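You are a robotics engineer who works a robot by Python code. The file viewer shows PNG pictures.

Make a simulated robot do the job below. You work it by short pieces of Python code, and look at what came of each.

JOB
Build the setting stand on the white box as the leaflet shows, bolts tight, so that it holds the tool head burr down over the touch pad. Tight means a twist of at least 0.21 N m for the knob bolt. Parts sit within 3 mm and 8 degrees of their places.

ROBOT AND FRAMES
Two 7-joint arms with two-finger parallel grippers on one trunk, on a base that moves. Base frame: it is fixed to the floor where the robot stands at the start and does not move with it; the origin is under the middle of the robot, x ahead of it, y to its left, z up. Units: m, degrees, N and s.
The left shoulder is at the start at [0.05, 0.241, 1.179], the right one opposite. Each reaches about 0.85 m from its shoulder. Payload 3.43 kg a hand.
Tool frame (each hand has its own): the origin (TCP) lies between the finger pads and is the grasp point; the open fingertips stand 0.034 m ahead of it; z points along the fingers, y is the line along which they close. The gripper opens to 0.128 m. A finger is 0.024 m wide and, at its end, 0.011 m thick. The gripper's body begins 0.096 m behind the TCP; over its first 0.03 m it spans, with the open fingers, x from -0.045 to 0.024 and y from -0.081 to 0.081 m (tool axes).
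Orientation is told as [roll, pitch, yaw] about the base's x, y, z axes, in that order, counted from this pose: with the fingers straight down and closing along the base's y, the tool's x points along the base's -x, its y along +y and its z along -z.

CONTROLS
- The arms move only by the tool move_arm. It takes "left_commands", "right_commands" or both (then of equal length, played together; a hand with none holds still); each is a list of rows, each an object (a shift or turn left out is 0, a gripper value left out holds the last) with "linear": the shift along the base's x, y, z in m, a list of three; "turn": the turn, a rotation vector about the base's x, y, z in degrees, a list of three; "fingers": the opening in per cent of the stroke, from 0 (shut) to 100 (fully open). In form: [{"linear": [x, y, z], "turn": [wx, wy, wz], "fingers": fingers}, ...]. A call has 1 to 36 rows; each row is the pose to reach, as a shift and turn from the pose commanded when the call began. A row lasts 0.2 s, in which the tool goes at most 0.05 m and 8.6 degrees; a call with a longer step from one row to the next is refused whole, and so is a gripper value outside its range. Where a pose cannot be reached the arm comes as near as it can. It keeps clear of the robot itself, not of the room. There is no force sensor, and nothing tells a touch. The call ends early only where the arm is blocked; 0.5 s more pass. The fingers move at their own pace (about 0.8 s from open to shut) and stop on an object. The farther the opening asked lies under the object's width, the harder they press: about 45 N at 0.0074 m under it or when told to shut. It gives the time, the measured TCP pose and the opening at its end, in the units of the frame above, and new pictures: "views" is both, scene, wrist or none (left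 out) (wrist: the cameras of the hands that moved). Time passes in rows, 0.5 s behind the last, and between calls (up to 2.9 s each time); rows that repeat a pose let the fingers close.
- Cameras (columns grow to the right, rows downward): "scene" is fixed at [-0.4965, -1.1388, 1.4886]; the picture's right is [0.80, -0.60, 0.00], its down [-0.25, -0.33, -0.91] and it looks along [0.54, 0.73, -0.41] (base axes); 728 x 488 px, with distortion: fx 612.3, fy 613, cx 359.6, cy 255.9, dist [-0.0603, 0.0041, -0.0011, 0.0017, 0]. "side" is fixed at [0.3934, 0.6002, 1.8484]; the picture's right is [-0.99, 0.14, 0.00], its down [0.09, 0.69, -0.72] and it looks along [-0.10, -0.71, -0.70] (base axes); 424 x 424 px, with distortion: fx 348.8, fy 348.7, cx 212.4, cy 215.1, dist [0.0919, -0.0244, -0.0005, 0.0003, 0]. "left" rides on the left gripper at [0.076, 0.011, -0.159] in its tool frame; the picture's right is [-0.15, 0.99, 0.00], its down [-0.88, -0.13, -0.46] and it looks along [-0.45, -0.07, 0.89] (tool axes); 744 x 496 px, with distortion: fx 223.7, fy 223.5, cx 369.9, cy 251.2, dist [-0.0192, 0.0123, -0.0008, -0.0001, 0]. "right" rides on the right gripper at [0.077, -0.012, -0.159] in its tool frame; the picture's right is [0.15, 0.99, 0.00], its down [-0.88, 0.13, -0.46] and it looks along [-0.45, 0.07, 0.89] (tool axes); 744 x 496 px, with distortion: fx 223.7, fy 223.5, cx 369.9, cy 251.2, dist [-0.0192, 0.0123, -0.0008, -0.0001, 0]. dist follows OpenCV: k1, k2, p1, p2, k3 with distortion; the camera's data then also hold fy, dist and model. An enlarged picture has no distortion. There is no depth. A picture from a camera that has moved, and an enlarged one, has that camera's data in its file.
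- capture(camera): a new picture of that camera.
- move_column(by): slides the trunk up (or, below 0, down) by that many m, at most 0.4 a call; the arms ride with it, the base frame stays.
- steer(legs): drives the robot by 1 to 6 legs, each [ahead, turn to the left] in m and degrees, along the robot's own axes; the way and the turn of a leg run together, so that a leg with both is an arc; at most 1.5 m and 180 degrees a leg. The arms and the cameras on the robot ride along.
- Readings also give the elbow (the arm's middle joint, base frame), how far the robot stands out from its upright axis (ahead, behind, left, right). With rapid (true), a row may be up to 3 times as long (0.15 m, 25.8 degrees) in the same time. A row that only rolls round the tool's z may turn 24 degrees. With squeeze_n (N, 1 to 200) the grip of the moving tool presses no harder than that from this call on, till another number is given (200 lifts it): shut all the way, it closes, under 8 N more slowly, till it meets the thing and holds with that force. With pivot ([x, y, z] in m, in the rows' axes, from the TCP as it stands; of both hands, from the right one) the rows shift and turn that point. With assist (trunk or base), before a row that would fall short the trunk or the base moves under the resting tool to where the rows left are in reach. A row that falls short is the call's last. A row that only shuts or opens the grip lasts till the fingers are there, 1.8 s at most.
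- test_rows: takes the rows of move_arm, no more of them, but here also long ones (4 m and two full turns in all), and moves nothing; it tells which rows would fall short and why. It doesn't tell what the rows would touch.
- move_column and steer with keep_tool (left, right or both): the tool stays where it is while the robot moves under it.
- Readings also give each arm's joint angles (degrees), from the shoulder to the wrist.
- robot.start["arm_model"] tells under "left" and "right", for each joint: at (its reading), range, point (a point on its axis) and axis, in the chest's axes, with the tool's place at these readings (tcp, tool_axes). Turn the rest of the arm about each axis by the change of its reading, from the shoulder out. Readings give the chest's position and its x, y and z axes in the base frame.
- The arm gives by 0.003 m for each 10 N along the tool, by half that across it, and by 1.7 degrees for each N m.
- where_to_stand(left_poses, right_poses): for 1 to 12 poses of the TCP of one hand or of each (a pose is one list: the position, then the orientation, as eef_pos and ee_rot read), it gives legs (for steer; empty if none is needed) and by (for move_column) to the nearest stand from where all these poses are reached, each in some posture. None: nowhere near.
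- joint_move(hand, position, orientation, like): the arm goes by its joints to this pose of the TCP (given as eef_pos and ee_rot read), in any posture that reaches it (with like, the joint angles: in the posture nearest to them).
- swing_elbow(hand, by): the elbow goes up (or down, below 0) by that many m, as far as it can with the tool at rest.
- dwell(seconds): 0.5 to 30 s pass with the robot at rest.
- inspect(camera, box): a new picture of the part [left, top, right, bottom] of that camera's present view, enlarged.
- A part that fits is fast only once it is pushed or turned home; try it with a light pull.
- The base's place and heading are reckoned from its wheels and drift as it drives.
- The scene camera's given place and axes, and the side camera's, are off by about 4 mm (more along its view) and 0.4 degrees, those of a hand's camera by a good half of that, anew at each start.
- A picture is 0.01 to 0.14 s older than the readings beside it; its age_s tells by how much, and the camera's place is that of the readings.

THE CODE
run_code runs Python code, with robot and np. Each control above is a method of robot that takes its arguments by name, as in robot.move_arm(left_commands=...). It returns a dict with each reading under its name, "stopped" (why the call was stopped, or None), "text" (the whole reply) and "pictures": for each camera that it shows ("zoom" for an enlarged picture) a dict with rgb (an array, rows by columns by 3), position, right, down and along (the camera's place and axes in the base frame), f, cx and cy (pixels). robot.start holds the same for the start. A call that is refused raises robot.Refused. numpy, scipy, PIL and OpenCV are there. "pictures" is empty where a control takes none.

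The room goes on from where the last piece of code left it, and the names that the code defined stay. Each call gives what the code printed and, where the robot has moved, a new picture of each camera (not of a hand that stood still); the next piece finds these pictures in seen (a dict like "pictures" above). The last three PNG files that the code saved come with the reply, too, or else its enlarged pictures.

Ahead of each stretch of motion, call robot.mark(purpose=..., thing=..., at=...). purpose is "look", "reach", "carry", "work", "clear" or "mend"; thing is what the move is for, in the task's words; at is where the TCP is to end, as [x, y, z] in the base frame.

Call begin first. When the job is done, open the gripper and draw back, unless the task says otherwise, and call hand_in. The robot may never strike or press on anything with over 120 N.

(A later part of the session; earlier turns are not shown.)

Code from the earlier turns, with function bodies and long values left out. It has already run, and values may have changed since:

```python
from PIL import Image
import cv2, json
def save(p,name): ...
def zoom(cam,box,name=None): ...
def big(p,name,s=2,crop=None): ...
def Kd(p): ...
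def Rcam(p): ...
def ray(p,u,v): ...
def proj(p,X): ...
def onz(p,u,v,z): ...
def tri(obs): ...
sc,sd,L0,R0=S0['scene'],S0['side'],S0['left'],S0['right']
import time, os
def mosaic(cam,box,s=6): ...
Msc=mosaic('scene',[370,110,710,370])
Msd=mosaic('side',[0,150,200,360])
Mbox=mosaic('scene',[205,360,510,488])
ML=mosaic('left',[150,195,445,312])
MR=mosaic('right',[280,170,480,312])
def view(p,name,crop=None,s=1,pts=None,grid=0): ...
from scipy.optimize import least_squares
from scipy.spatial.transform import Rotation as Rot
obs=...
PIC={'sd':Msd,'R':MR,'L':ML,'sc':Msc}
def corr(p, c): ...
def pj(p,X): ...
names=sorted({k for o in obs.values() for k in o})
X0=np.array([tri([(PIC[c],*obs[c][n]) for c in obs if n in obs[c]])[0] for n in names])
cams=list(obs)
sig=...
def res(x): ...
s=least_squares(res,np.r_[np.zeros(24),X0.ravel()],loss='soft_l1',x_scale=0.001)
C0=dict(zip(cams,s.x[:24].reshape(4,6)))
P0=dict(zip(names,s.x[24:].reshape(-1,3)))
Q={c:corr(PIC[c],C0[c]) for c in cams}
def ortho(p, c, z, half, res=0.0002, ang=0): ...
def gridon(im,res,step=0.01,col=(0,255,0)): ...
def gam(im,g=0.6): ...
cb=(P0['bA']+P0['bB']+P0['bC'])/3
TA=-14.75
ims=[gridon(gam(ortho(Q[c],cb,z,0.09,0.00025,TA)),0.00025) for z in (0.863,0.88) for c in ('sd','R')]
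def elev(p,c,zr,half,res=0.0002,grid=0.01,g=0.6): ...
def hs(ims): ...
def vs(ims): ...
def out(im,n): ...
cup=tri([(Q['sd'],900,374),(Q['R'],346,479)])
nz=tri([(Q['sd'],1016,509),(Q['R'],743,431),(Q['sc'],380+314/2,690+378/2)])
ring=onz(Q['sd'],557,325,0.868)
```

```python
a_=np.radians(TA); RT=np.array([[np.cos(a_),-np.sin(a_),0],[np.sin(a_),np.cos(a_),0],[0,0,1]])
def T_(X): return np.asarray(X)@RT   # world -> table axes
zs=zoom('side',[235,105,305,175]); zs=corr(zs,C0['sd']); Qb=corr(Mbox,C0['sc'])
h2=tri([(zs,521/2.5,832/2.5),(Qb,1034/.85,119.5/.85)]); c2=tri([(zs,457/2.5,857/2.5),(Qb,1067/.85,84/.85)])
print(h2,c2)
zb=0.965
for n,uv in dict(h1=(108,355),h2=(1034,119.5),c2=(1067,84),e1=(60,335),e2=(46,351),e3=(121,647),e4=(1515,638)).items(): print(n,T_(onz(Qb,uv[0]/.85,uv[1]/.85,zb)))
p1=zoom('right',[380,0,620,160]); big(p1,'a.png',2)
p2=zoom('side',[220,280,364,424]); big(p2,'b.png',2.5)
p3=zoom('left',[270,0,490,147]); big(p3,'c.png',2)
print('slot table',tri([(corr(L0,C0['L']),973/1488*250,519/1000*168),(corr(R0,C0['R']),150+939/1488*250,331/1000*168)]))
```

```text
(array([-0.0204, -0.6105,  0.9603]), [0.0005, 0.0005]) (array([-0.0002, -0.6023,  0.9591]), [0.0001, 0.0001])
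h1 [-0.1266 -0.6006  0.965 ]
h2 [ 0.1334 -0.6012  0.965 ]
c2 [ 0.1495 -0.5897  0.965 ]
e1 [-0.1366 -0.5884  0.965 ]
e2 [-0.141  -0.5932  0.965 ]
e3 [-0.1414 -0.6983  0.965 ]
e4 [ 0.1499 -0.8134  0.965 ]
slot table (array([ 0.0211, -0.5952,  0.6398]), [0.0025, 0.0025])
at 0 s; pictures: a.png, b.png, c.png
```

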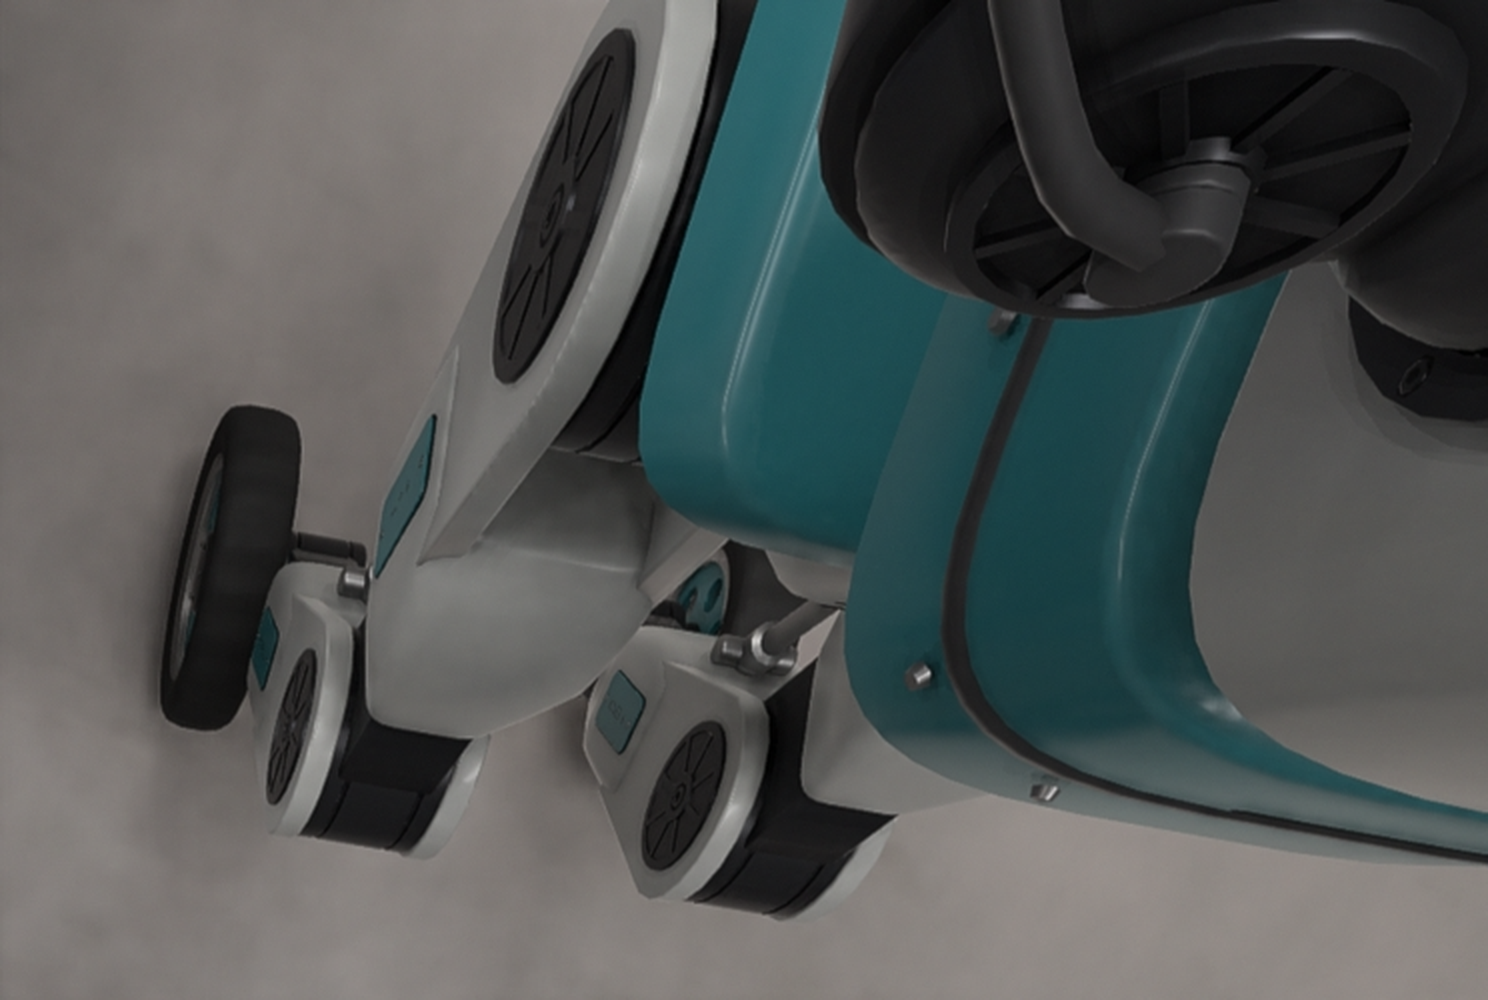

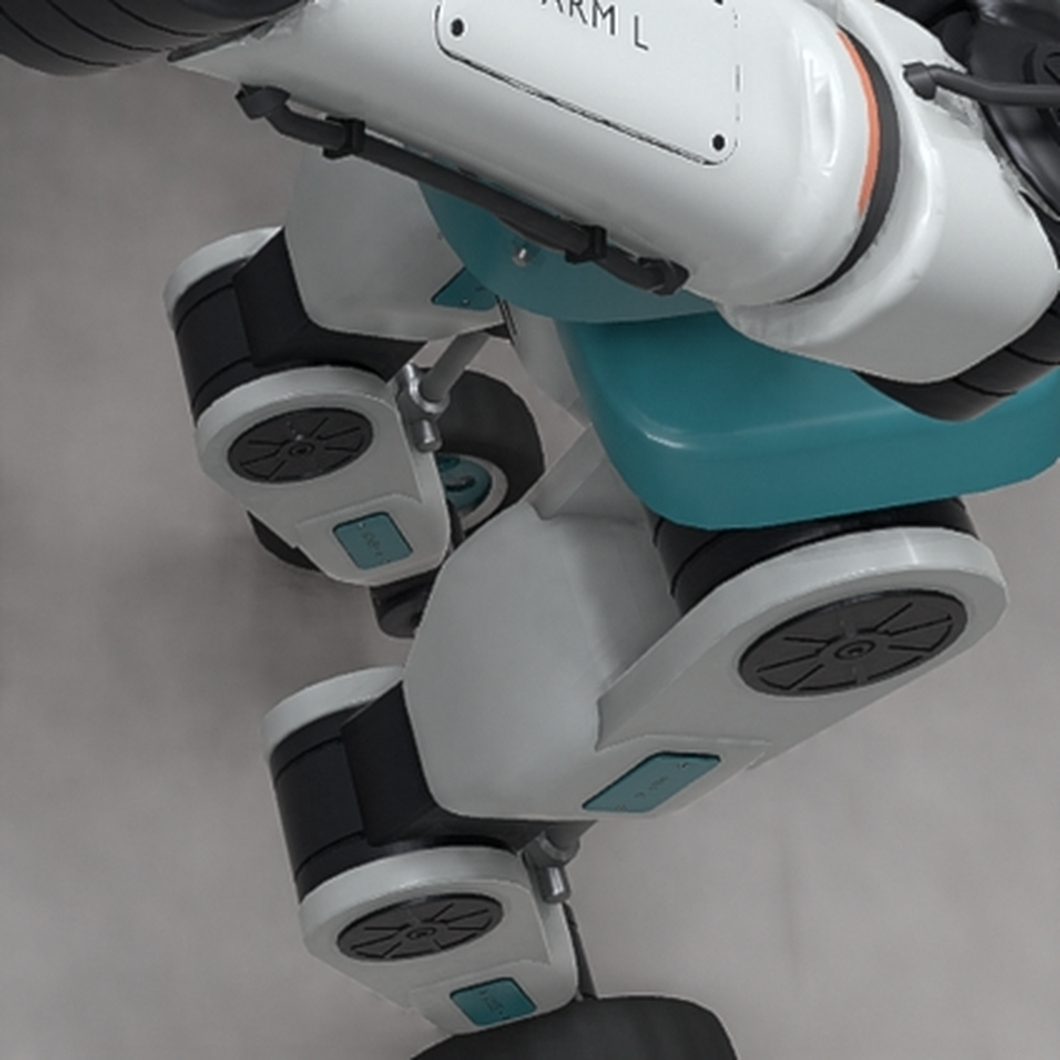

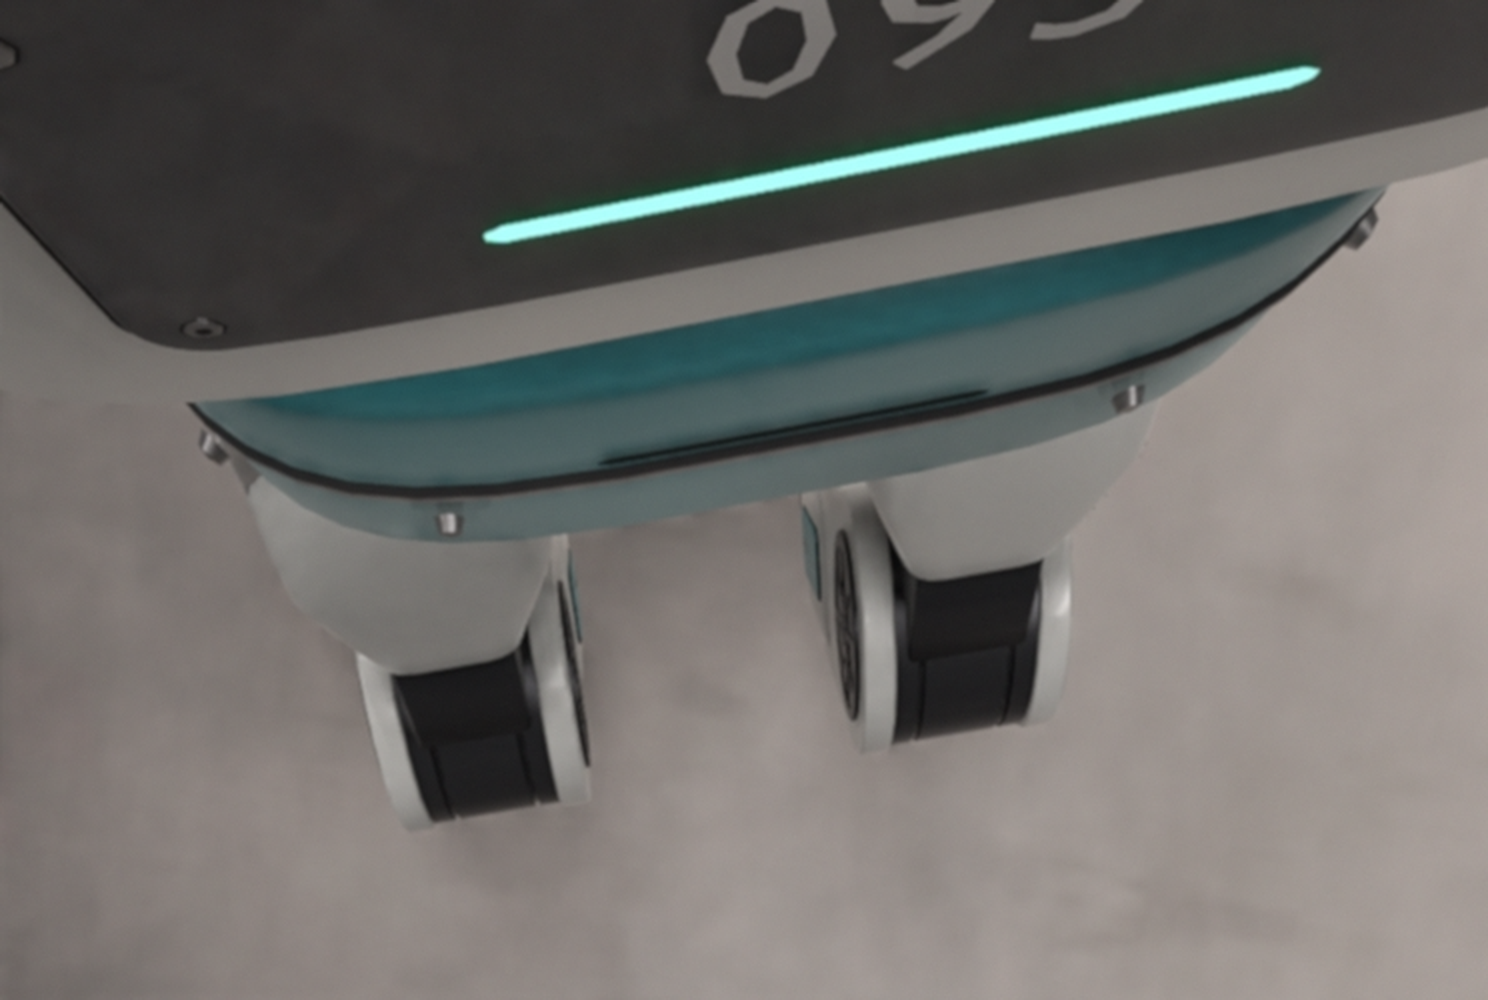

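```python
R0c=corr(R0,C0['R']);L0c=corr(L0,C0['L']);sdc=corr(sd,C0['sd']);scc=corr(sc,C0['sc'])
zb=0.96
for n,uv in dict(h1=(108,355),h2=(1034,119.5),c2=(1067,84),e1=(60,335),e2=(46,351),e3=(121,647),e4=(1515,638)).items(): print(n,T_(onz(Qb,uv[0]/.85,uv[1]/.85,zb)))
print('slot edge',T_(onz(R0c,150+1270/1488*250,0,0.64)),T_(onz(R0c,150+985/1488*250,165,0.64)))
print('table',T_(onz(Q['R'],200,48,0.85)),T_(onz(Q['sd'],950,1218,0.85)),T_(onz(Q['sd'],478,243,0.85)))
print('legs',T_(onz(Q['sd'],1138,978,0)),T_(onz(Q['R'],928,198,0)))
print('wheel',onz(corr(p1,C0['R']),240/2,410/2,0.11),onz(corr(p1,C0['R']),190/2,725/2,0.11))
print('knee',tri([(corr(p1,C0['R']),790/2,915/2),(corr(p3,C0['L']),1030/2,722/2)]), tri([(corr(p1,C0['R']),275/2,835/2),(corr(p3,C0['L']),410/2,828/2)]))
AM=robot.start['arm_model']
def rodr(a,t):
    K=np.array([[0,-a[2],a[1]],[a[2],0,-a[0]],[-a[1],a[0],0]]); return np.eye(3)+np.sin(t)*K+(1-np.cos(t))*K@K
class Arm:
    def __init__(s,m):
        s.at=np.array(m['at']);s.rng=np.array(m['range']);s.P=np.array(m['point']);s.A=np.array(m['axis']);s.A/=np.linalg.norm(s.A,axis=1)[:,None]
        s.tcp=np.array(m['tcp']);U,_,V=np.linalg.svd(np.array(m['tool_axes']).T);s.R=U@V
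    def fk(s,q):
        R=np.eye(3);t=np.zeros(3);P=[];A=[]
        for i in range(7):
            P.append(R@s.P[i]+t);A.append(R@s.A[i])
            Ri=rodr(s.A[i],np.radians(q[i]-s.at[i])); t=t+R@(s.P[i]-Ri@s.P[i]); R=R@Ri
        return R@s.tcp+t,R@s.R,np.array(P),np.array(A)
    def ik(s,p,R,q0,margin=3,it=60,center=0.15):
        q=np.array(q0,float);lo,hi=s.rng[:,0]+margin,s.rng[:,1]-margin;mid=(lo+hi)/2;half=(hi-lo)/2
        for k in range(it):
            pp,RR,P,A=s.fk(q); e=np.r_[p-pp,0.25*Rot.from_matrix(R@RR.T).as_rotvec()]
            J=np.vstack([np.cross(A,pp-P).T,0.25*A.T])
            free=np.ones(7,bool)
            for _ in range(3):
                Jf=J*free; Ji=Jf.T@np.linalg.inv(Jf@Jf.T+1e-4*np.eye(6))
                g=-center*((q-mid)/half)**5*free if k<it-12 else np.zeros(7)
                dq=np.degrees(Ji@e+g-Ji@(Jf@g))
                bad=((q+dq>hi)&(q>=hi-1e-6))|((q+dq<lo)&(q<=lo+1e-6))
                if not bad.any(): break
                free&=~bad
            dq*=min(1,20/max(np.abs(dq).max(),1e-9)); q=np.clip(q+dq,lo,hi)
            if np.abs(dq).max()<0.02: break
        pp,RR,P,A=s.fk(q); return q,np.linalg.norm(np.r_[p-pp,0.25*Rot.from_matrix(R@RR.T).as_rotvec()])
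ARM={h:Arm(AM[h]) for h in ('left','right')}
for h in ARM: print(h,ARM[h].fk(np.zeros(7)))
```

```text
h1 [-0.126  -0.5946  0.96  ]
h2 [ 0.1365 -0.5952  0.96  ]
c2 [ 0.1527 -0.5837  0.96  ]
e1 [-0.1361 -0.5824  0.96  ]
e2 [-0.1405 -0.5871  0.96  ]
e3 [-0.141  -0.6933  0.96  ]
e4 [ 0.1531 -0.8095  0.96  ]
slot edge [ 0.0136 -0.4692  0.64  ] [ 0.4405 -0.4665  0.64  ]
table [ 0.4321 -0.4282  0.85  ] [0.432  0.2463 0.85  ] [ 0.9391 -0.4294  0.85  ]
legs [ 0.4785 -0.3826  0.    ] [0.4751 0.2066 0.    ]
wheel [-0.1298 -0.2119  0.11  ] [ 0.0751 -0.2024  0.11  ]
knee (array([0.1536, 0.1675, 0.4289]), [0.0022, 0.0022]) (array([ 0.1554, -0.1809,  0.4289]), [0.0005, 0.0005])
left (array([ 0.05 ,  0.241, -0.846]), array([[-1.    ,  0.0001, -0.0001],
       [ 0.0001,  1.    , -0.0002],
       [ 0.0001, -0.0002, -1.    ]]), array([[ 0.05  ,  0.1767,  0.    ],
       [ 0.05  ,  0.2411,  0.    ],
       [ 0.05  ,  0.2412, -0.093 ],
       [ 0.0701,  0.2411, -0.31  ],
       [ 0.0501,  0.2411, -0.406 ],
       [ 0.05  ,  0.2411, -0.61  ],
       [ 0.0501,  0.2411, -0.665 ]]), array([[ 0.    , -1.    ,  0.    ],
       [ 1.    ,  0.    ,  0.0001],
       [-0.0001,  0.0001,  1.    ],
       [ 0.    , -1.    ,  0.0002],
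       [ 0.    ,  0.0002,  1.    ],
       [-0.0001, -1.    ,  0.0002],
       [ 0.0001,  0.0002,  1.    ]]))
right (array([ 0.0498, -0.2411, -0.8458]), array([[-1.    ,  0.0001, -0.0001],
       [ 0.0001,  1.    ,  0.0001],
       [ 0.0001,  0.0001, -1.    ]]), array([[ 0.05  , -0.1768,  0.    ],
       [ 0.05  , -0.2412,  0.    ],
       [ 0.05  , -0.2412, -0.093 ],
       [ 0.07  , -0.2412, -0.3099],
       [ 0.0499, -0.2412, -0.4059],
       [ 0.0499, -0.2412, -0.6098],
       [ 0.0498, -0.2412, -0.6648]]), array([[ 0.    , -1.    ,  0.    ],
       [-1.    ,  0.    ,  0.0001],
       [-0.0001,  0.    , -1.    ],
       [-0.0001, -1.    ,  0.    ],
       [-0.0001, -0.0001, -1.    ],
       [-0.0001, -1.    ,  0.    ],
       [-0.0001,  0.0001, -1.    ]]))
at 0 s; pictures: none, as the robot has not moved
```

```python
def Rz(d): return rodr(np.array([0,0,1.]),np.radians(d))
def Ry(d): return rodr(np.array([0,1.,0]),np.radians(d))
def Rx(d): return rodr(np.array([1.,0,0]),np.radians(d))
RD=np.diag([-1.,1,-1])
def Rt(yaw,tilt=0):  # yaw 0: camera on the -x side; tilt>0: fingers lean away from the camera side (wrist to the camera side)
    return Rz(yaw)@Ry(-tilt)@RD
PT={k:T_(v) for k,v in P0.items()}
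PT['base']=T_(cb);PT['red']=T_((P0['rA']+P0['rB']+P0['rC'])/3);PT['blue']=T_((P0['uA']+P0['uB']+P0['uC'])/3);PT['cup']=T_(cup[0]);PT['ring']=T_(ring);PT['noz']=T_(nz[0])
for k in ('base','yel','pad','noz','dial','s1','s6','red','blue','cup','ring','k1','k2','k3','burr'): print(k,PT[k])
BC=np.array([0.004,-0.693,0.96])
def tochest(st,p,R):
    Rs=Rz(st[2]); return Rs.T@(np.array(p)-np.array([st[0],st[1],st[3]])),Rs.T@R
seeds={'right':[[90,50,90,60,-90,90,0],[90,120,90,60,-90,90,0],[130,10,-150,60,0,110,0],[12,127,25,98,-42,114,0],[40,30,0,70,0,-90,0],[60,40,60,70,-60,100,0],[100,40,120,70,-60,100,0]]}
def best(h,st,p,R,margin=4):
    pc,Rc=tochest(st,p,R); b=None
    for s0 in seeds[h]:
        q,e=ARM[h].ik(pc,Rc,s0,margin)
        m=np.min(np.minimum(q-ARM[h].rng[:,0],ARM[h].rng[:,1]-q))
        if b is None or (e>1e-3,e if e>1e-3 else -m)<(b[1]>1e-3,b[1] if b[1]>1e-3 else -b[2]): b=(q,e,m)
    return b
tests={'base':(PT['base']+[0,0,.04],180),'blue':(PT['blue']+[0,0,.03],180),'ring':(PT['ring']+[0,0,.03],180),'s6':(PT['s6']+[0,0,.01],270),'k1':(PT['k1']+[0,0,.1],180),'yel':(PT['yel']+[0,0,.03],180),
'boxlow':(BC+[0,0,.05],90),'postA2':(BC+[0,-.068,.21],90),'ringp':(BC+[0,0,.25],90),'boltA':(BC+[0,-.068,.41],90),'boltC':(BC+[-.06,.034,.41],90)}
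t=time.time()
for st in [(0.17,-0.07,8,1.19),(0.18,-0.1,5,1.22),(0.15,-0.13,-10,1.228)]:
    print(st)
    for k,(p,y) in tests.items():
        q,e,m=best('right',st,p,Rt(y)); print('  ',k,q.round(0),round(e,4),round(m,1))
print(time.time()-t)
```

```text
base [ 0.6178 -0.1573  0.8633]
yel [ 0.581  -0.3945  0.881 ]
pad [ 0.4782 -0.2071  0.8886]
noz [ 0.4778 -0.1585  0.9112]
dial [ 0.4784 -0.0919  0.936 ]
s1 [ 0.4778 -0.027   0.9622]
s6 [0.4778 0.1967 0.9627]
red [0.6026 0.0059 0.8714]
blue [0.6033 0.1624 0.8703]
cup [ 0.5889 -0.3052  0.8734]
ring [ 0.8384 -0.3314  0.868 ]
k1 [ 0.7014 -0.2742  1.0542]
k2 [ 0.6999 -0.3249  1.0543]
k3 [ 0.7045 -0.3839  1.0547]
burr [ 0.4848 -0.3717  1.0255]
(0.17, -0.07, 8, 1.19)
   base [  94.   38. -104.  107.  -90.   78.   77.] 0.0 37.1
   blue [  77.  -19.  -79.   50. -109.   91.   78.] 0.0245 4.0
   ring [  88.   30. -100.   39.  -83.   82.   17.] 0.0 33.4
   s6 [ 104.  -19. -102.   69.  -72.   77.   14.] 0.0678 4.0
   k1 [ 125.   42. -107.   80.  -66.  101.   45.] 0.0 13.7
   yel [-32. 117.  11. 119. -80.  59.  45.] 0.0 24.8
   boxlow [127.  87.  45.  88.  88.  98. -78.] 0.0 16.8
   postA2 [ 57. 143. -86.  24. -64. 111. -16.] 0.0303 4.0
   ringp [  21.  143. -143.   48.    7.   98.  -33.] 0.0546 4.0
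   boltA [  27.  143. -143.   15.    6.  111.  -29.] 0.0589 4.0
   boltC [  32.  143. -143.   14.  -10.  111.  -36.] 0.1147 4.0
(0.18, -0.1, 5, 1.22)
   base [  92.   27. -107.  102.  -92.   74.   79.] 0.0 39.9
   blue [ 82. -19. -98.  48. -93.  79.  85.] 0.0927 4.0
   ring [  85.   21. -100.   35.  -83.   79.   18.] 0.0 32.9
   s6 [  51.  -19.  -60.   86.   44. -111.  168.] 0.1112 4.0
   k1 [ 121.   37. -106.   82.  -66.   97.   49.] 0.0 18.4
   yel [  52.   71.  -61.  119. -104.   89.   50.] 0.0 24.8
   boxlow [128.  80.  53.  97.  84.  88. -84.] 0.0 26.7
   postA2 [166.  71.   5.  70.  74. 103. -69.] 0.0319 4.0
   ringp [166.  70.  -5.  82.  72. 110. -81.] 0.0107 4.0
   boltA [  23.  143. -143.   23.    9.  111.  -31.] 0.0392 4.0
   boltC [166.  46.  -1.  68.  50. 103. -81.] 0.1107 4.0
(0.15, -0.13, -10, 1.228)
   base [ 82.   0. -95.  72. -96.  82.  62.] 0.0 23.3
   blue [  69.  -19.  -79.   50. -120.   85.   88.] 0.2618 4.0
   ring [  80.  -11.  -62.    6. -123.   78.    7.] 0.0637 4.0
   s6 [ 85. -19. -94.  61.  94. -72. 168.] 0.2088 4.0
   k1 [ 113.    2. -103.   46.  -65.   97.   33.] 0.0 17.7
   yel [  88.   40. -102.   98.  -94.   77.   48.] 0.0 37.7
   boxlow [129.  44.  76. 117.  71.  66. -81.] 0.0 26.9
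   postA2 [139.  39.  56.  92.  54.  87. -62.] 0.0 28.2
   ringp [142.  30.  49. 102.  46.  88. -68.] 0.0 27.1
   boltA [165.  30.  44.  55.  35. 111. -43.] 0.0002 4.0
   boltC [164.  26.  29.  72.  32. 108. -65.] 0.0001 6.4
3.8244853019714355
at 0 s; pictures: none, as the robot has not moved
```

```python
import warnings; warnings.filterwarnings('ignore')
from scipy.optimize import brentq
RNG=ARM['right'].rng
def wrap(a): return (a+180)%360-180
def allik(h,p,R,n=72):
    s=1 if h=='left' else -1; S=np.array([0.05,s*0.2411,0]); W=p-0.236*R[:,2]; v=W-S; d=np.linalg.norm(v)
    a=np.array([0.02,0,-0.31]);b=np.array([-0.02,0,-0.30])
    la,lb=np.linalg.norm(a),np.linalg.norm(b); c=(d*d-la*la-lb*lb)/(2*la*lb)
    if abs(c)>1: return np.zeros((0,7)),np.zeros((0,3))
    q4=np.degrees(np.arccos(c)+np.arctan2(.02,.31)+np.arctan2(.02,.30))
    w=a+Ry(-q4)@b; u=v/d; w/=np.linalg.norm(w)
    ax=np.cross(w,u); R0_=Rot.from_rotvec(ax/np.linalg.norm(ax)*np.arctan2(np.linalg.norm(ax),w@u))
    R3=Rot.from_rotvec(np.outer(np.linspace(0,2*np.pi,n,endpoint=False),u))*R0_
    E=S+R3.apply(a)
    e=R3.as_euler('YXZ',degrees=True); Rw=(R3*Rot.from_matrix(Ry(-q4))).inv()*Rot.from_matrix(R@RD.T); f=Rw.as_euler('ZYZ',degrees=True)
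    out=[]
    for e2 in (e,np.c_[e[:,0]+180,180-e[:,1],e[:,2]+180]):
        for f2 in (f,np.c_[f[:,0]+180,-f[:,1],f[:,2]+180]):
            out.append(wrap(np.c_[-e2[:,0],s*e2[:,1],s*e2[:,2],np.full(n,q4),s*f2[:,0],-f2[:,1],s*f2[:,2]]))
    return np.vstack(out),np.vstack([E]*4)
def marg(Qs): 
    m=np.minimum(Qs-RNG[:,0],RNG[:,1]-Qs); m[:,3]=np.minimum(m[:,3],(Qs[:,3]-12)); return m.min(1)
def bestq(h,st,p,R,branch=True):
    pc,Rc=tochest(st,p,R); Qs,E=allik(h,pc,Rc)
    if branch and len(Qs): k=(Qs[:,1]<88)&(Qs[:,5]>0 if branch is True else True); Qs,E=Qs[k],E[k]
    if not len(Qs): return None,-99
    m=marg(Qs); i=m.argmax(); return Qs[i],m[i]
q,m=bestq('right',(0.15,-0.13,-10,1.228),PT['base'],Rt(180)); print(q,m,ARM['right'].fk(q)[0],tochest((0.15,-0.13,-10,1.228),PT['base'],Rt(180))[0])
tests={k:(PT[k]+[0,0,.03],180) for k in ('base','yel','pad','noz','dial','cup','red','blue','ring')}
tests.update({k:(PT[k]+[0,0,.0],180) for k in ('s1','s2','s3','s4','s5','s6')})
tests.update({'k1':(PT['k1']+[0,0,.1],180),'boxlow':(BC+[0,0,.05],90),'postA1':(BC+[0,-.068,.13],90),'postA2':(BC+[0,-.068,.22],90),'postC2':(BC+[-.06,.034,.22],90),'ringp':(BC+[0,0,.26],90),'boltA':(BC+[0,-.068,.40],90),'boltC':(BC+[-.06,.034,.40],90)})
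hd=list(range(-50,41,10))
for c in [(0.16,-0.13),(0.2,-0.14),(0.13,-0.10)]:
    print(c,'      ',' '.join('%4d'%x for x in hd))
    for k,(p,y) in tests.items():
        print('%20s'%k,' '.join('%4d'%bestq('right',(c[0],c[1],th,1.215),p,Rt(y))[1] for th in hd))
```

```text
[  71.4375   -0.3885  -88.0016   68.8736 -108.0997   85.303    59.684 ] 22.611504176173867 [ 0.4654  0.0542 -0.3647] [ 0.4654  0.0543 -0.3647]
(0.16, -0.13)         -50  -40  -30  -20  -10    0   10   20   30   40
                base  -99  -28   -5   10   24   37   40   34   24   16
                 yel    1   18   33   39   39   32   23   16   10    7
                 pad    0    9   20   30   28   19   10    2   -5  -13
                 noz   -7    1   11   21   31   24   16    7    0   -9
                dial  -19   -9    0    9   19   29   26   17    9    0
                 cup   -8    7   22   35   39   36   26   17   10    4
                 red  -99  -99  -99  -99   -7    8   23   36   40   35
                blue  -99  -99  -99  -99  -99  -99  -99    1   21   36
                ring  -99  -99  -99  -99  -99  -99   23   38   39   39
                  s1  -31  -22  -12   -2    7   18   28   29   20   11
                  s2  -41  -31  -21  -11    0    9   20   31   30   20
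                  s3  -56  -44  -32  -21  -10    1   12   24   34   30
                  s4  -99  -99  -99  -34  -20   -8    4   16   28   39
                  s5  -99  -99  -99  -99  -99  -20   -5    7   20   33
                  s6  -99  -99  -99  -99  -99  -99  -20   -2   12   26
                  k1  -99  -99  -99    0   23   24   24   21   12   13
              boxlow   20   26   24   24   28   34   22    8    1   -1
              postA1   24   30   39   38   35   26   -3   -6   -9  -21
              postA2   24   27   31   28   25   17  -18  -19  -24  -99
              postC2   15   24   31   29   23   10  -18  -19  -20  -25
               ringp   14   18   26   27   23   17   -6  -24  -24  -29
               boltA    6    8    8    6    2   -9  -61  -99  -99  -99
               boltC   10   10   10    9    5   -9  -45  -53  -99  -99
(0.2, -0.14)         -50  -40  -30  -20  -10    0   10   20   30   40
                base  -29  -13    0   13   26   37   37   27   18   10
                 yel   10   25   38   39   33   23   15    7    2    0
                 pad    2   11   20   29   21   13    5   -2  -10  -18
                 noz   -5    3   11   20   27   19   11    3   -4  -12
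                dial  -17   -8    0    8   17   26   22   14    6   -1
                 cup    0   13   26   38   37   27   18    9    2   -3
                 red  -99  -99  -99  -19   -4    9   22   34   38   31
                blue  -99  -99  -99  -99  -99  -99  -99    1   19   34
                ring  -99  -99  -99  -99  -99   21   39   38   39   34
                  s1  -28  -20  -12   -3    5   14   24   27   19   10
                  s2  -37  -30  -21  -12   -2    6   16   27   28   20
                  s3  -43  -40  -31  -21  -11   -1    9   19   30   29
                  s4  -99  -57  -45  -33  -21  -10    0   12   23   34
                  s5  -99  -99  -99  -99  -36  -21   -8    3   16   28
                  s6  -99  -99  -99  -99  -99  -99  -22   -6    7   21
                  k1  -99  -99  -99   15   26   27   25   21   11    8
              boxlow   24   25   24   26   30   32    0    4    0   -3
              postA1   28   33   38   36   31   21   -3   -7  -13  -99
              postA2   25   30   30   28   23   11  -19  -19  -29  -99
              postC2   19   28   30   27   20   -5  -19  -19  -21  -99
               ringp   16   22   27   25   21   10  -24  -25  -24  -38
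               boltA    7    8    7    5    0  -57  -99  -99  -99  -99
               boltC   10   10    9    7    0  -44  -48  -99  -99  -99
(0.13, -0.1)         -50  -40  -30  -20  -10    0   10   20   30   40
                base  -99  -99   -8   10   26   39   38   37   28   19
                 yel  -99   13   31   39   38   37   31   23   18   15
                 pad    0   11   22   33   31   22   13    4   -3  -10
                 noz   -6    3   14   25   35   26   17    8    0   -8
                dial  -17   -7    3   13   24   34   26   17    8    0
                 cup  -99    3   21   35   40   38   32   23   16   11
                 red  -99  -99  -99  -99   -4   12   28   40   38   35
                blue  -99  -99  -99  -99  -99  -99  -99    8   27   38
                ring  -99  -99  -99  -99  -99  -99  -99   29   38   39
                  s1  -29  -19   -8    2   12   24   34   28   18    9
                  s2  -39  -28  -17   -6    4   15   27   36   27   17
                  s3  -99  -41  -28  -16   -4    7   19   30   36   26
                  s4  -99  -99  -99  -28  -14   -1   10   23   34   36
                  s5  -99  -99  -99  -99  -29  -12    1   14   28   39
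                  s6  -99  -99  -99  -99  -99  -99  -10    5   19   33
                  k1  -99  -99  -99  -99   19   23   23   18   14   18
              boxlow   19   28   29   29   31   36   26    7    2   -2
              postA1   24   32   39   37   34   28    8   -5  -10  -28
              postA2   25   29   31   28   26   19   -8  -19  -27  -99
              postC2   17   22   32   30   26   16  -19  -19  -20  -25
               ringp   17   19   26   27   24   19    0  -24  -25  -31
               boltA   -1    5    6    5    1   -9  -99  -99  -99  -99
               boltC    9   10   10    9    5   -4  -46  -54  -99  -99
at 0 s; pictures: none, as the robot has not moved
```

```python
open('vis.py','w').write(r'''
import numpy as np, cv2
from scipy.spatial.transform import Rotation as Rot
from scipy.ndimage import map_coordinates, gaussian_filter
def Rc_(p): return np.array([p['right'],p['down'],p['along']],float).T
def pjx(p,X):
    Xc=(np.atleast_2d(X)-p['position'])@Rc_(p)
    return np.c_[p['f']*Xc[:,0]/Xc[:,2]+p['cx'],p['f']*Xc[:,1]/Xc[:,2]+p['cy']]
def corrx(p,c):
    R=Rc_(p); q=dict(p); q['position']=p['position']+R@c[:3]; R2=R@Rot.from_rotvec(c[3:6]).as_matrix()
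    q['right'],q['down'],q['along']=R2.T; return q
# primitives in mm: ('t',cx,cy,ro,ri,z0,z1,edges) ; ('b',cx,cy,hx,hy,z0,z1,yaw,hole,edges)
LOB=[0,120,240]
def cs(a): return np.cos(np.radians(a)),np.sin(np.radians(a))
def plate(d,t):
    o=[('t',0,0,d['R'],d['ri'],0,t,'Oo Ii')]
    for a in LOB:
        c,s=cs(a); o.append(('t',d['L']*c,d['L']*s,d['lw'],d['lh'],0,t,'Oo I'))
        r0=d['R']-3; r1=d['L']; o.append(('b',(r0+r1)/2*c,(r0+r1)/2*s,(r1-r0)/2,d['lw'],0,t,a,0,'X',(d['L']*c,d['L']*s,d['lh'])))
    return o
def prims(k,d):
    if k=='base':
        o=plate(dict(d,ri=0),d['t'])+[('t',0,0,d['bo'],d['bi'],d['t'],d['bh'],'Oo Is')]
        for x,y in ((d['dx'],0),(d['nx'],d['ny'])):
            o+=[('b',x,y,d['pw'],d['pw'],0,d['ph'],0,0,'T'),('b',x,y,d['sw'],d['sw'],d['ph'],d['sh'],0,d['si'],'THV')]
        return o
    if k in('red','blue'): return plate(d,d['t'])
    if k=='yel': return [('t',0,0,d['R'],d['ri'],d['m'],d['h'],'OoIs'),('t',0,0,d['R'],0,0,d['m'],'os')]
    if k=='pad': return [('t',0,0,d['R'],0,0,d['h'],'Oos'),('t',0,0,d['r'],0,-d['l'],0,'os')]
    if k=='sp': return [('t',0,0,d['R'],0,0,d['h'],'Oos'),('t',0,0,d['r'],d['ri'],d['h'],d['h']+d['l'],'OI'),('t',0,0,d['r'],0,-d['l2'],0,'os')]
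    if k=='noz': return [('b',0,0,d['w'],d['w'],0,d['h'],0,0,'TBV'),('b',0,0,d['p'],d['p'],-d['l'],0,0,0,'BV')]
    if k=='dial': return [('b',0,0,d['w'],d['w'],0,d['h'],0,0,'BV'),('b',0,0,d['p'],d['p'],-d['l'],0,0,0,'BV'),('t',0,0,d['R'],0,d['h'],d['H'],'Oos'),('b',42,0,14,d['pr'],d['pz']-.05,d['pz']+.05,0,0,'')]
    if k=='cup': return [('t',0,0,d['R'],d['ri'],d['f'],d['h'],'Os'),('t',0,0,d['R'],d['rh'],0,d['f'],'oI'),('t',0,0,d['r'],d['rh'],-d['l'],0,'os')]
    if k=='ring': return [('t',0,0,d['R'],d['ri'],0,d['h'],'Oos'),('t',0,0,d['ri']+1,d['ri'],0,d['h']-d['c'],'I'),('t',0,0,d['r'],d['ri'],-d['l'],0,'oi')]
    if k=='bolt': return [('t',0,0,d['r'],0,-d['l'],0,'s'),('t',0,0,d['rc'],0,0,d['hc'],'os'),('t',0,0,d['R'],0,d['hc'],d['h'],'')]
    if k=='tool': return [('t',0,0,d['rb'],0,d['zn'],d['zt'],'Os'),('t',0,0,d['Rn'],0,d['z4'],d['z5'],'s'),('t',0,0,d['rn'],0,d['z5'],d['zn'],'O'),('t',0,0,d['R3'],0,d['z3'],d['z4'],'os'),('t',0,0,d['R2'],0,d['z1'],d['z3'],'s'),('t',0,0,d['R1'],0,0,d['z1'],'Oos'),('t',0,0,d['rs'],0,-d['ls'],0,'os')]
    if k=='box': return [('b',0,0,d['hx'],d['hy'],-d['h'],0,0,0,d.get('e','T'))]+[('t',x,y,r+.1,r,-.2,0,'I') for x,y,r in d.get('holes',())]
    if k=='wbox': return [('b',0,0,d['hx'],d['hy'],-40,0,0,0,'T')]+[('t',x,d['y'],d['r']+.1,d['r'],-.2,0,'I') for x in (d['x1'],d['x2'])]
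    if k=='cyl': return [('t',0,0,d['R'],d.get('ri',0),0,d['h'],d.get('e','Oos'))]
    if k=='hand':
        o=[]
        for s in(1,-1):
            o+=[('b',0,s*(d['w']/2+5.5),12,5.5,0,34,0,0,''),('b',0,s*(d['w']/2+8),13,8,-96,5,0,0,'')]
        return o+[('b',-10,0,35,85,-200,-96,0,0,'')]
def pose(it):
    R=Rot.from_rotvec(np.radians([it.get('rx',0),it.get('ry',0),0])).as_matrix()@Rot.from_rotvec([0,0,np.radians(it.get('yaw',0))]).as_matrix()
    if 'R0' in it: R=R@it['R0']
    return np.array([it['x'],it['y'],it['z']])/1000.,R
def sample(it,cam,cnt=None,step=1.5):
    t,R=pose(it); c=(cam-t)@R*1000; P=[];T=[]; rec=[]; k=[0]
    def N(L):
        n=cnt[k[0]] if cnt is not None else int(np.clip(L/step,5,90)); k[0]+=1; rec.append(n); return n
    def circ(x,y,r,z):
        a=np.linspace(0,2*np.pi,N(max(2*np.pi*r,24*step)),endpoint=False); P.append(np.c_[x+r*np.cos(a),y+r*np.sin(a),np.full(len(a),z)]);T.append(np.c_[-np.sin(a),np.cos(a),0*a])
    def line(a,b):
        a=np.array(a,float);b=np.array(b,float);L=np.linalg.norm(b-a);n=N(L); s=np.linspace(min(.2,1.2/L),1-min(.2,1.2/L),n); P.append(a+s[:,None]*(b-a));T.append(np.tile((b-a)/L,(n,1)))
    for q in prims(it['k'],it):
        if q[0]=='t':
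            _,x,y,ro,ri,z0,z1,e=q
            if 'O' in e: circ(x,y,ro,z1)
            if 'o' in e: circ(x,y,ro,z0)
            if 'I' in e and ri>0: circ(x,y,ri,z1)
            if 'i' in e and ri>0: circ(x,y,ri,z0)
            if 's' in e:
                D=np.hypot(c[0]-x,c[1]-y);a0=np.arctan2(c[1]-y,c[0]-x);da=np.arccos(min(1,ro/D))
                for a in(a0+da,a0-da): line((x+ro*np.cos(a),y+ro*np.sin(a),z0),(x+ro*np.cos(a),y+ro*np.sin(a),z1))
        else:
            _,x,y,hx,hy,z0,z1,yaw,hole,e=q[:10]; co,si=cs(yaw)
            def cor(hx,hy,z): return [(x+co*a*hx-si*b*hy,y+si*a*hx+co*b*hy,z) for a,b in((1,1),(-1,1),(-1,-1),(1,-1))]
            for f,cc in(('T',cor(hx,hy,z1)),('B',cor(hx,hy,z0)),('H',cor(hole,hole,z1))):
                if f in e:
                    for i in range(4): line(cc[i],cc[(i+1)%4])
            if 'X' in e:
                for z in(z0,z1):
                    cc=cor(hx,hy,z); line(cc[0],cc[1]);line(cc[2],cc[3])
            if 'V' in e:
                for a,b in zip(cor(hx,hy,z0),cor(hx,hy,z1)): line(a,b)
    if not P: return np.zeros((0,3)),np.zeros((0,3)),rec
    return np.vstack(P)/1000.@R.T+t,np.vstack(T)@R.T,rec
def inside(it,X,eps=0.25):
    t,R=pose(it); L=(X-t)@R*1000; m=np.zeros(len(X),bool)
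    for q in prims(it['k'],it):
        z0,z1=q[5],q[6]; k=np.nonzero((L[:,2]>z0+eps)&(L[:,2]<z1-eps))[0]
        if not len(k): continue
        x,y=L[k,0]-q[1],L[k,1]-q[2]
        if q[0]=='t':
            r=np.hypot(x,y); g=(r<q[3]-eps)&((r>q[4]+eps)|(q[4]<=0))
        else:
            co,si=cs(q[7]);a,b=np.abs(co*x+si*y),np.abs(-si*x+co*y); g=(a<q[3]-eps)&(b<q[4]-eps)
            if q[8]>0: g&=np.maximum(a,b)>q[8]+eps
            if len(q)>10: g&=np.hypot(L[k,0]-q[10][0],L[k,1]-q[10][1])>q[10][2]+eps
        m[k[g]]=True
    return m
SS=np.r_[np.arange(0.7,12,0.8),np.arange(12,60,2),np.arange(60,260,4)]/1000.
def visible(P,cam,items,own=None):
    if not len(P): return np.zeros(0,bool)
    D=cam-P;L=np.linalg.norm(D,axis=1);D/=L[:,None]
    X=(P[:,None]+np.minimum(SS[None,:],L[:,None]-.01)[...,None]*D[:,None]).reshape(-1,3); hid=np.zeros(len(X),bool)
    for it in items: hid|=inside(it,X,-0.8 if it['k']=='hand' else 0.25)
    v=~hid.reshape(len(P),-1).any(1)
    if own is not None and own['k'] in('base','red','blue'):
        t,R=pose(own);zz=((P-t)@R)[:,2]*1000; k=(zz<own['t']+.01)&((np.abs(zz)<.01)|(np.abs(zz-own['t'])<.01))
        Pm=P+np.outer((own['t']/2-zz)/1000,R[:,2]); v&=~(k&inside(own,Pm,0.05))
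    return v
def prep(p,g=0.7,sg=1.0):
    if '_g' not in p: p['_g']=[gaussian_filter((np.asarray(p['rgb'])[...,i].astype(np.float32)/255)**g*255,sg) for i in range(3)]
    return p['_g']
def search(p,uv,n,w,thr):
    G=prep(p); s=np.arange(-w-1,w+1.01,0.5); tg=np.c_[-n[:,1],n[:,0]]; prof=0
    for o in(-2,0,2):
        X=uv[:,None]+s[None,:,None]*n[:,None]+o*tg[:,None]
        prof=prof+np.stack([map_coordinates(g,[X[...,1],X[...,0]],order=1,mode='nearest') for g in G],-1)/3
    gr=np.linalg.norm(prof[:,2:]-prof[:,:-2],axis=-1)/1.732; s=s[1:-1]
    pk=np.zeros_like(gr,bool);pk[:,1:-1]=(gr[:,1:-1]>=gr[:,:-2])&(gr[:,1:-1]>gr[:,2:])
    sc=np.where(pk&(gr>thr),np.sqrt(gr)*np.exp(-0.5*(s/(0.6*w))**2),0); i=sc.argmax(1); r=np.arange(len(uv)); ok=sc[r,i]>0; i=np.clip(i,1,len(s)-2)
    a,b,c=gr[r,i-1],gr[r,i],gr[r,i+1]; d=s[i]+0.25*(a-c)/np.minimum(a-2*b+c,-1e-6)
    return d,ok,b
def fit(pics,items,free,occ=(),camfree=None,ws=(8,5,3,3),thr=1.5,step=1.5,link=None,mask=None,verbose=True):
    """free: list of (item,key,sigma); camfree: {pic index: 6 sigmas}; link(): called after values are set"""
    camfree=camfree or {}; ci=list(camfree); nf=len(free)
    x0=np.array([it.get(k,0) for it,k,s in free]+[0]*(6*len(ci)),float); sg=np.array([s for _,_,s in free]+[s for i in ci for s in camfree[i]],float); x=x0.copy()
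    def setx(x):
        for (it,k,s),v in zip(free,x): it[k]=float(v)
        if link: link()
        return [corrx(p,x[nf+6*ci.index(i):nf+6*ci.index(i)+6]) if i in ci else p for i,p in enumerate(pics)]
    for p in pics: prep(p)
    vis={}
    for n_,w in enumerate(ws):
        ps=setx(x); data=[]
        for i,p in enumerate(ps):
            H,W=p['rgb'].shape[:2]
            for j,it in enumerate(items):
                if (i,j) in vis and n_!=2: cnt,v=vis[i,j]; P,T,_=sample(it,p['position'],cnt)
                else:
                    P,T,cnt=sample(it,p['position'],None,step); uv=pjx(p,P)
                    v=(uv[:,0]>8)&(uv[:,0]<W-8)&(uv[:,1]>8)&(uv[:,1]<H-8)&((P-p['position'])@p['along']>0.02)
                    if v.any(): v[v]=visible(P[v],p['position'],list(items)+list(occ)+list(p.get('occ',())),it)
                    if mask: v&=mask(i,it,P)
                    vis[i,j]=(cnt,v)
                if not v.any(): continue
                idx=np.nonzero(v)[0]; uv=pjx(p,P[idx]); t2=pjx(p,P[idx]+T[idx]*1e-4)-uv; t2/=np.linalg.norm(t2,axis=1)[:,None]+1e-12; n=np.c_[-t2[:,1],t2[:,0]]
                d,ok,g=search(p,uv,n,w,thr)
                if ok.any(): data.append((i,j,cnt,idx[ok],(uv+d[:,None]*n)[ok],n[ok],np.minimum(1,np.sqrt(g[ok]/8))))
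        def res(x):
            ps=setx(x); return np.concatenate([((pjx(ps[i],sample(items[j],ps[i]['position'],cnt)[0][idx])-tg)*n).sum(1) for i,j,cnt,idx,tg,n,wt in data])
        wt=np.concatenate([d[6] for d in data]); r=res(x); J=np.zeros((len(r),len(x)))
        for k in range(len(x)):
            h=0.01 if k<nf else 1e-5; xx=x.copy(); xx[k]+=h; J[:,k]=(res(xx)-r)/h
        dx=np.zeros(len(x)); c=max(0.8,w/3.)
        for _ in range(12):
            e=r+J@dx; W_=wt**2/(1+(e/c)**2)**2/4
            A=J.T@(J*W_[:,None])+np.diag(1/sg**2); dx=np.linalg.solve(A,-(J.T@(W_*r))-(x-x0)/sg**2)
        x=x+dx
    ps=setx(x); e=r+J@dx; sd=np.sqrt(np.diag(np.linalg.inv(A)))
    if verbose:
        print('fit n=%d med=%.2f inl=%.2f'%(len(e),np.median(np.abs(e)),np.mean(np.abs(e)<1.2)),' '.join('%s.%s=%.2f(%.2f)'%(it.get('n',it['k']),k,v,s_) for (it,k,s),v,s_ in zip(free,x,sd)))
        for m,i in enumerate(ci): c=x[nf+6*m:nf+6*m+6]; print('  cam',i,(c[:3]*1000).round(2),np.degrees(c[3:]).round(3))
    return ps,{i:x[nf+6*m:nf+6*m+6] for m,i in enumerate(ci)}
def overlay(p,items,occ=(),s=None,pad=25,size=700,g=0.7,focus=None,step=1.5):
    pts=[]
    for it in items:
        P,T,_=sample(it,p['position'],None,step); v=visible(P,p['position'],list(items)+list(occ)+list(p.get('occ',())),it); pts.append(pjx(p,P[v]))
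    al=np.vstack(pts) if focus is None else pjx(p,focus); H,W=p['rgb'].shape[:2]
    x0,y0=np.clip(al.min(0)-pad,0,[W-20,H-20]);x1,y1=np.clip(al.max(0)+pad,[x0+20,y0+20],[W,H])
    s=s or min(4,size/max(x1-x0,y1-y0)); M=np.array([[s,0,-x0*s],[0,s,-y0*s]])
    im=np.asarray(p['rgb']).astype(np.uint8)
    if s<0.8: im=cv2.GaussianBlur(im,(0,0),0.4/s)
    im=cv2.warpAffine(im,M,(int((x1-x0)*s),int((y1-y0)*s)),flags=cv2.INTER_CUBIC); im=(255*(im/255.)**g).astype(np.uint8)
    cols=[(0,255,0),(255,0,255),(0,255,255),(255,128,0)]
    for k,uv in enumerate(pts):
        for u,v in uv: cv2.circle(im,(int((u-x0)*s*16),int((v-y0)*s*16)),12,cols[k%4],-1,cv2.LINE_AA,4)
    return im
''')
exec(open('vis.py').read())
def toW(p):
    q={k:v for k,v in p.items() if k!='_g'}; R=RT.T@Rcam(p); q['position']=T_(p['position']); q['right'],q['down'],q['along']=R.T; return q
W0=[toW(Q[c]) for c in ('sc','sd','R','L')]
def mk(k,p,z,**d): return dict(k=k,x=p[0]*1000,y=p[1]*1000,z=z,**d)
I={}
I['base']=mk('base',PT['base'],850,yaw=0,R=52,L=68,lw=12.5,lh=6,t=13,bo=22.5,bi=16.5,bh=29,dx=-66,nx=33,ny=-57.2,pw=17,ph=5,sw=11,sh=24,si=6.3)
I['red']=mk('red',PT['red'],863,yaw=0,R=48,ri=38.5,L=68,lw=12.5,lh=6,t=8)
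I['blue']=mk('blue',PT['blue'],862.5,yaw=0,R=48,ri=20.5,L=68,lw=12.5,lh=6,t=8)
I['yel']=mk('yel',PT['yel'],850,R=16,ri=5,m=13,h=31)
I['pad']=mk('pad',PT['pad'],880,R=12,h=9,r=4,l=8)
I['noz']=mk('noz',PT['noz']+[-.0005,.0005,0],880,yaw=0,w=8,h=30,p=6,l=15)
I['dial']=mk('dial',PT['dial'],880,yaw=0,w=8,h=41,H=55,R=21,p=6,l=15,pr=2,pz=48)
for i in range(1,7): I['s%d'%i]=mk('sp',PT['s%d'%i],880,n='s%d'%i,R=11,h=79,r=5.5,ri=3.5,l=3.5,l2=3.5)
I['cup']=mk('cup',PT['cup'],857,R=37,ri=32.5,h=16,f=4,rh=15,r=20,l=7)
I['ring']=mk('ring',PT['ring'],857.5,R=42,ri=32.2,h=10,c=2,r=38,l=7.5)
I['tool']=mk('tool',PT['burr'],880,rb=3.7,zt=145.5,zn=101,rn=24,Rn=31.5,z5=93,z4=81,R3=29.5,z3=63,R2=27.8,z1=25,R1=31.5,rs=16,ls=25)
I['holder']=mk('cyl',PT['burr'],850,R=33,h=28,n='holder')
I['rack']=dict(k='box',n='rack',x=478,y=-5,z=880,hx=17.5,hy=225,h=30,yaw=0,e='TV')
I['brack']=dict(k='box',n='brack',x=702,y=-329,z=920,hx=15,hy=75,h=70,yaw=0,e='TV')
I['table']=dict(k='box',n='table',x=685.5,y=-91,z=850,hx=253.5,hy=337.5,h=30,yaw=0,e='T')
al=list(I.values())
out(vs([overlay(W0[1],[v for k,v in I.items() if k!='table'],[I['table']],s=1.2,step=3)]),'a.png')
```

```text
Traceback (most recent call last):
  File "code18", line 186, in <module>
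    I['noz']=mk('noz',PT['noz']+[-.0005,.0005,0],880,yaw=0,w=8,h=30,p=6,l=15)
             ~~^^^^^^^^^^^^^^^^^^^^^^^^^^^^^^^^^^^^^^^^^^^^^^^^^^^^^^^^^^^^^^
TypeError: mk() got multiple values for argument 'p'
at 0 s; pictures: none, as the robot has not moved
```

```python
def mk(k,p_,z,**d): return dict(k=k,x=p_[0]*1000,y=p_[1]*1000,z=z,**d)
I['noz']=mk('noz',PT['noz']+[-.0005,.0005,0],880,yaw=0,w=8,h=30,p=6,l=15)
I['dial']=mk('dial',PT['dial'],880,yaw=0,w=8,h=41,H=55,R=21,p=6,l=15,pr=2,pz=48)
for i in range(1,7): I['s%d'%i]=mk('sp',PT['s%d'%i],880,n='s%d'%i,R=11,h=79,r=5.5,ri=3.5,l=3.5,l2=3.5)
I['cup']=mk('cup',PT['cup'],857,R=37,ri=32.5,h=16,f=4,rh=15,r=20,l=7)
I['ring']=mk('ring',PT['ring'],857.5,R=42,ri=32.2,h=10,c=2,r=38,l=7.5)
I['tool']=mk('tool',PT['burr'],880,rb=3.7,zt=145.5,zn=101,rn=24,Rn=31.5,z5=93,z4=81,R3=29.5,z3=63,R2=27.8,z1=25,R1=31.5,rs=16,ls=25)
I['holder']=mk('cyl',PT['burr'],850,R=33,h=28,n='holder')
I['rack']=dict(k='box',n='rack',x=478,y=-5,z=880,hx=17.5,hy=225,h=30,yaw=0,e='TV')
I['brack']=dict(k='box',n='brack',x=702,y=-329,z=920,hx=15,hy=75,h=70,yaw=0,e='TV')
I['table']=dict(k='box',n='table',x=685.5,y=-91,z=850,hx=253.5,hy=337.5,h=30,yaw=0,e='T')
t=time.time()
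out(vs([overlay(W0[1],[v for k,v in I.items() if k!='table'],[I['table']],s=1.2,step=3)]),'a.png'); print(time.time()-t)
```

```text
1.1707217693328857
at 0 s; pictures: a.png
```

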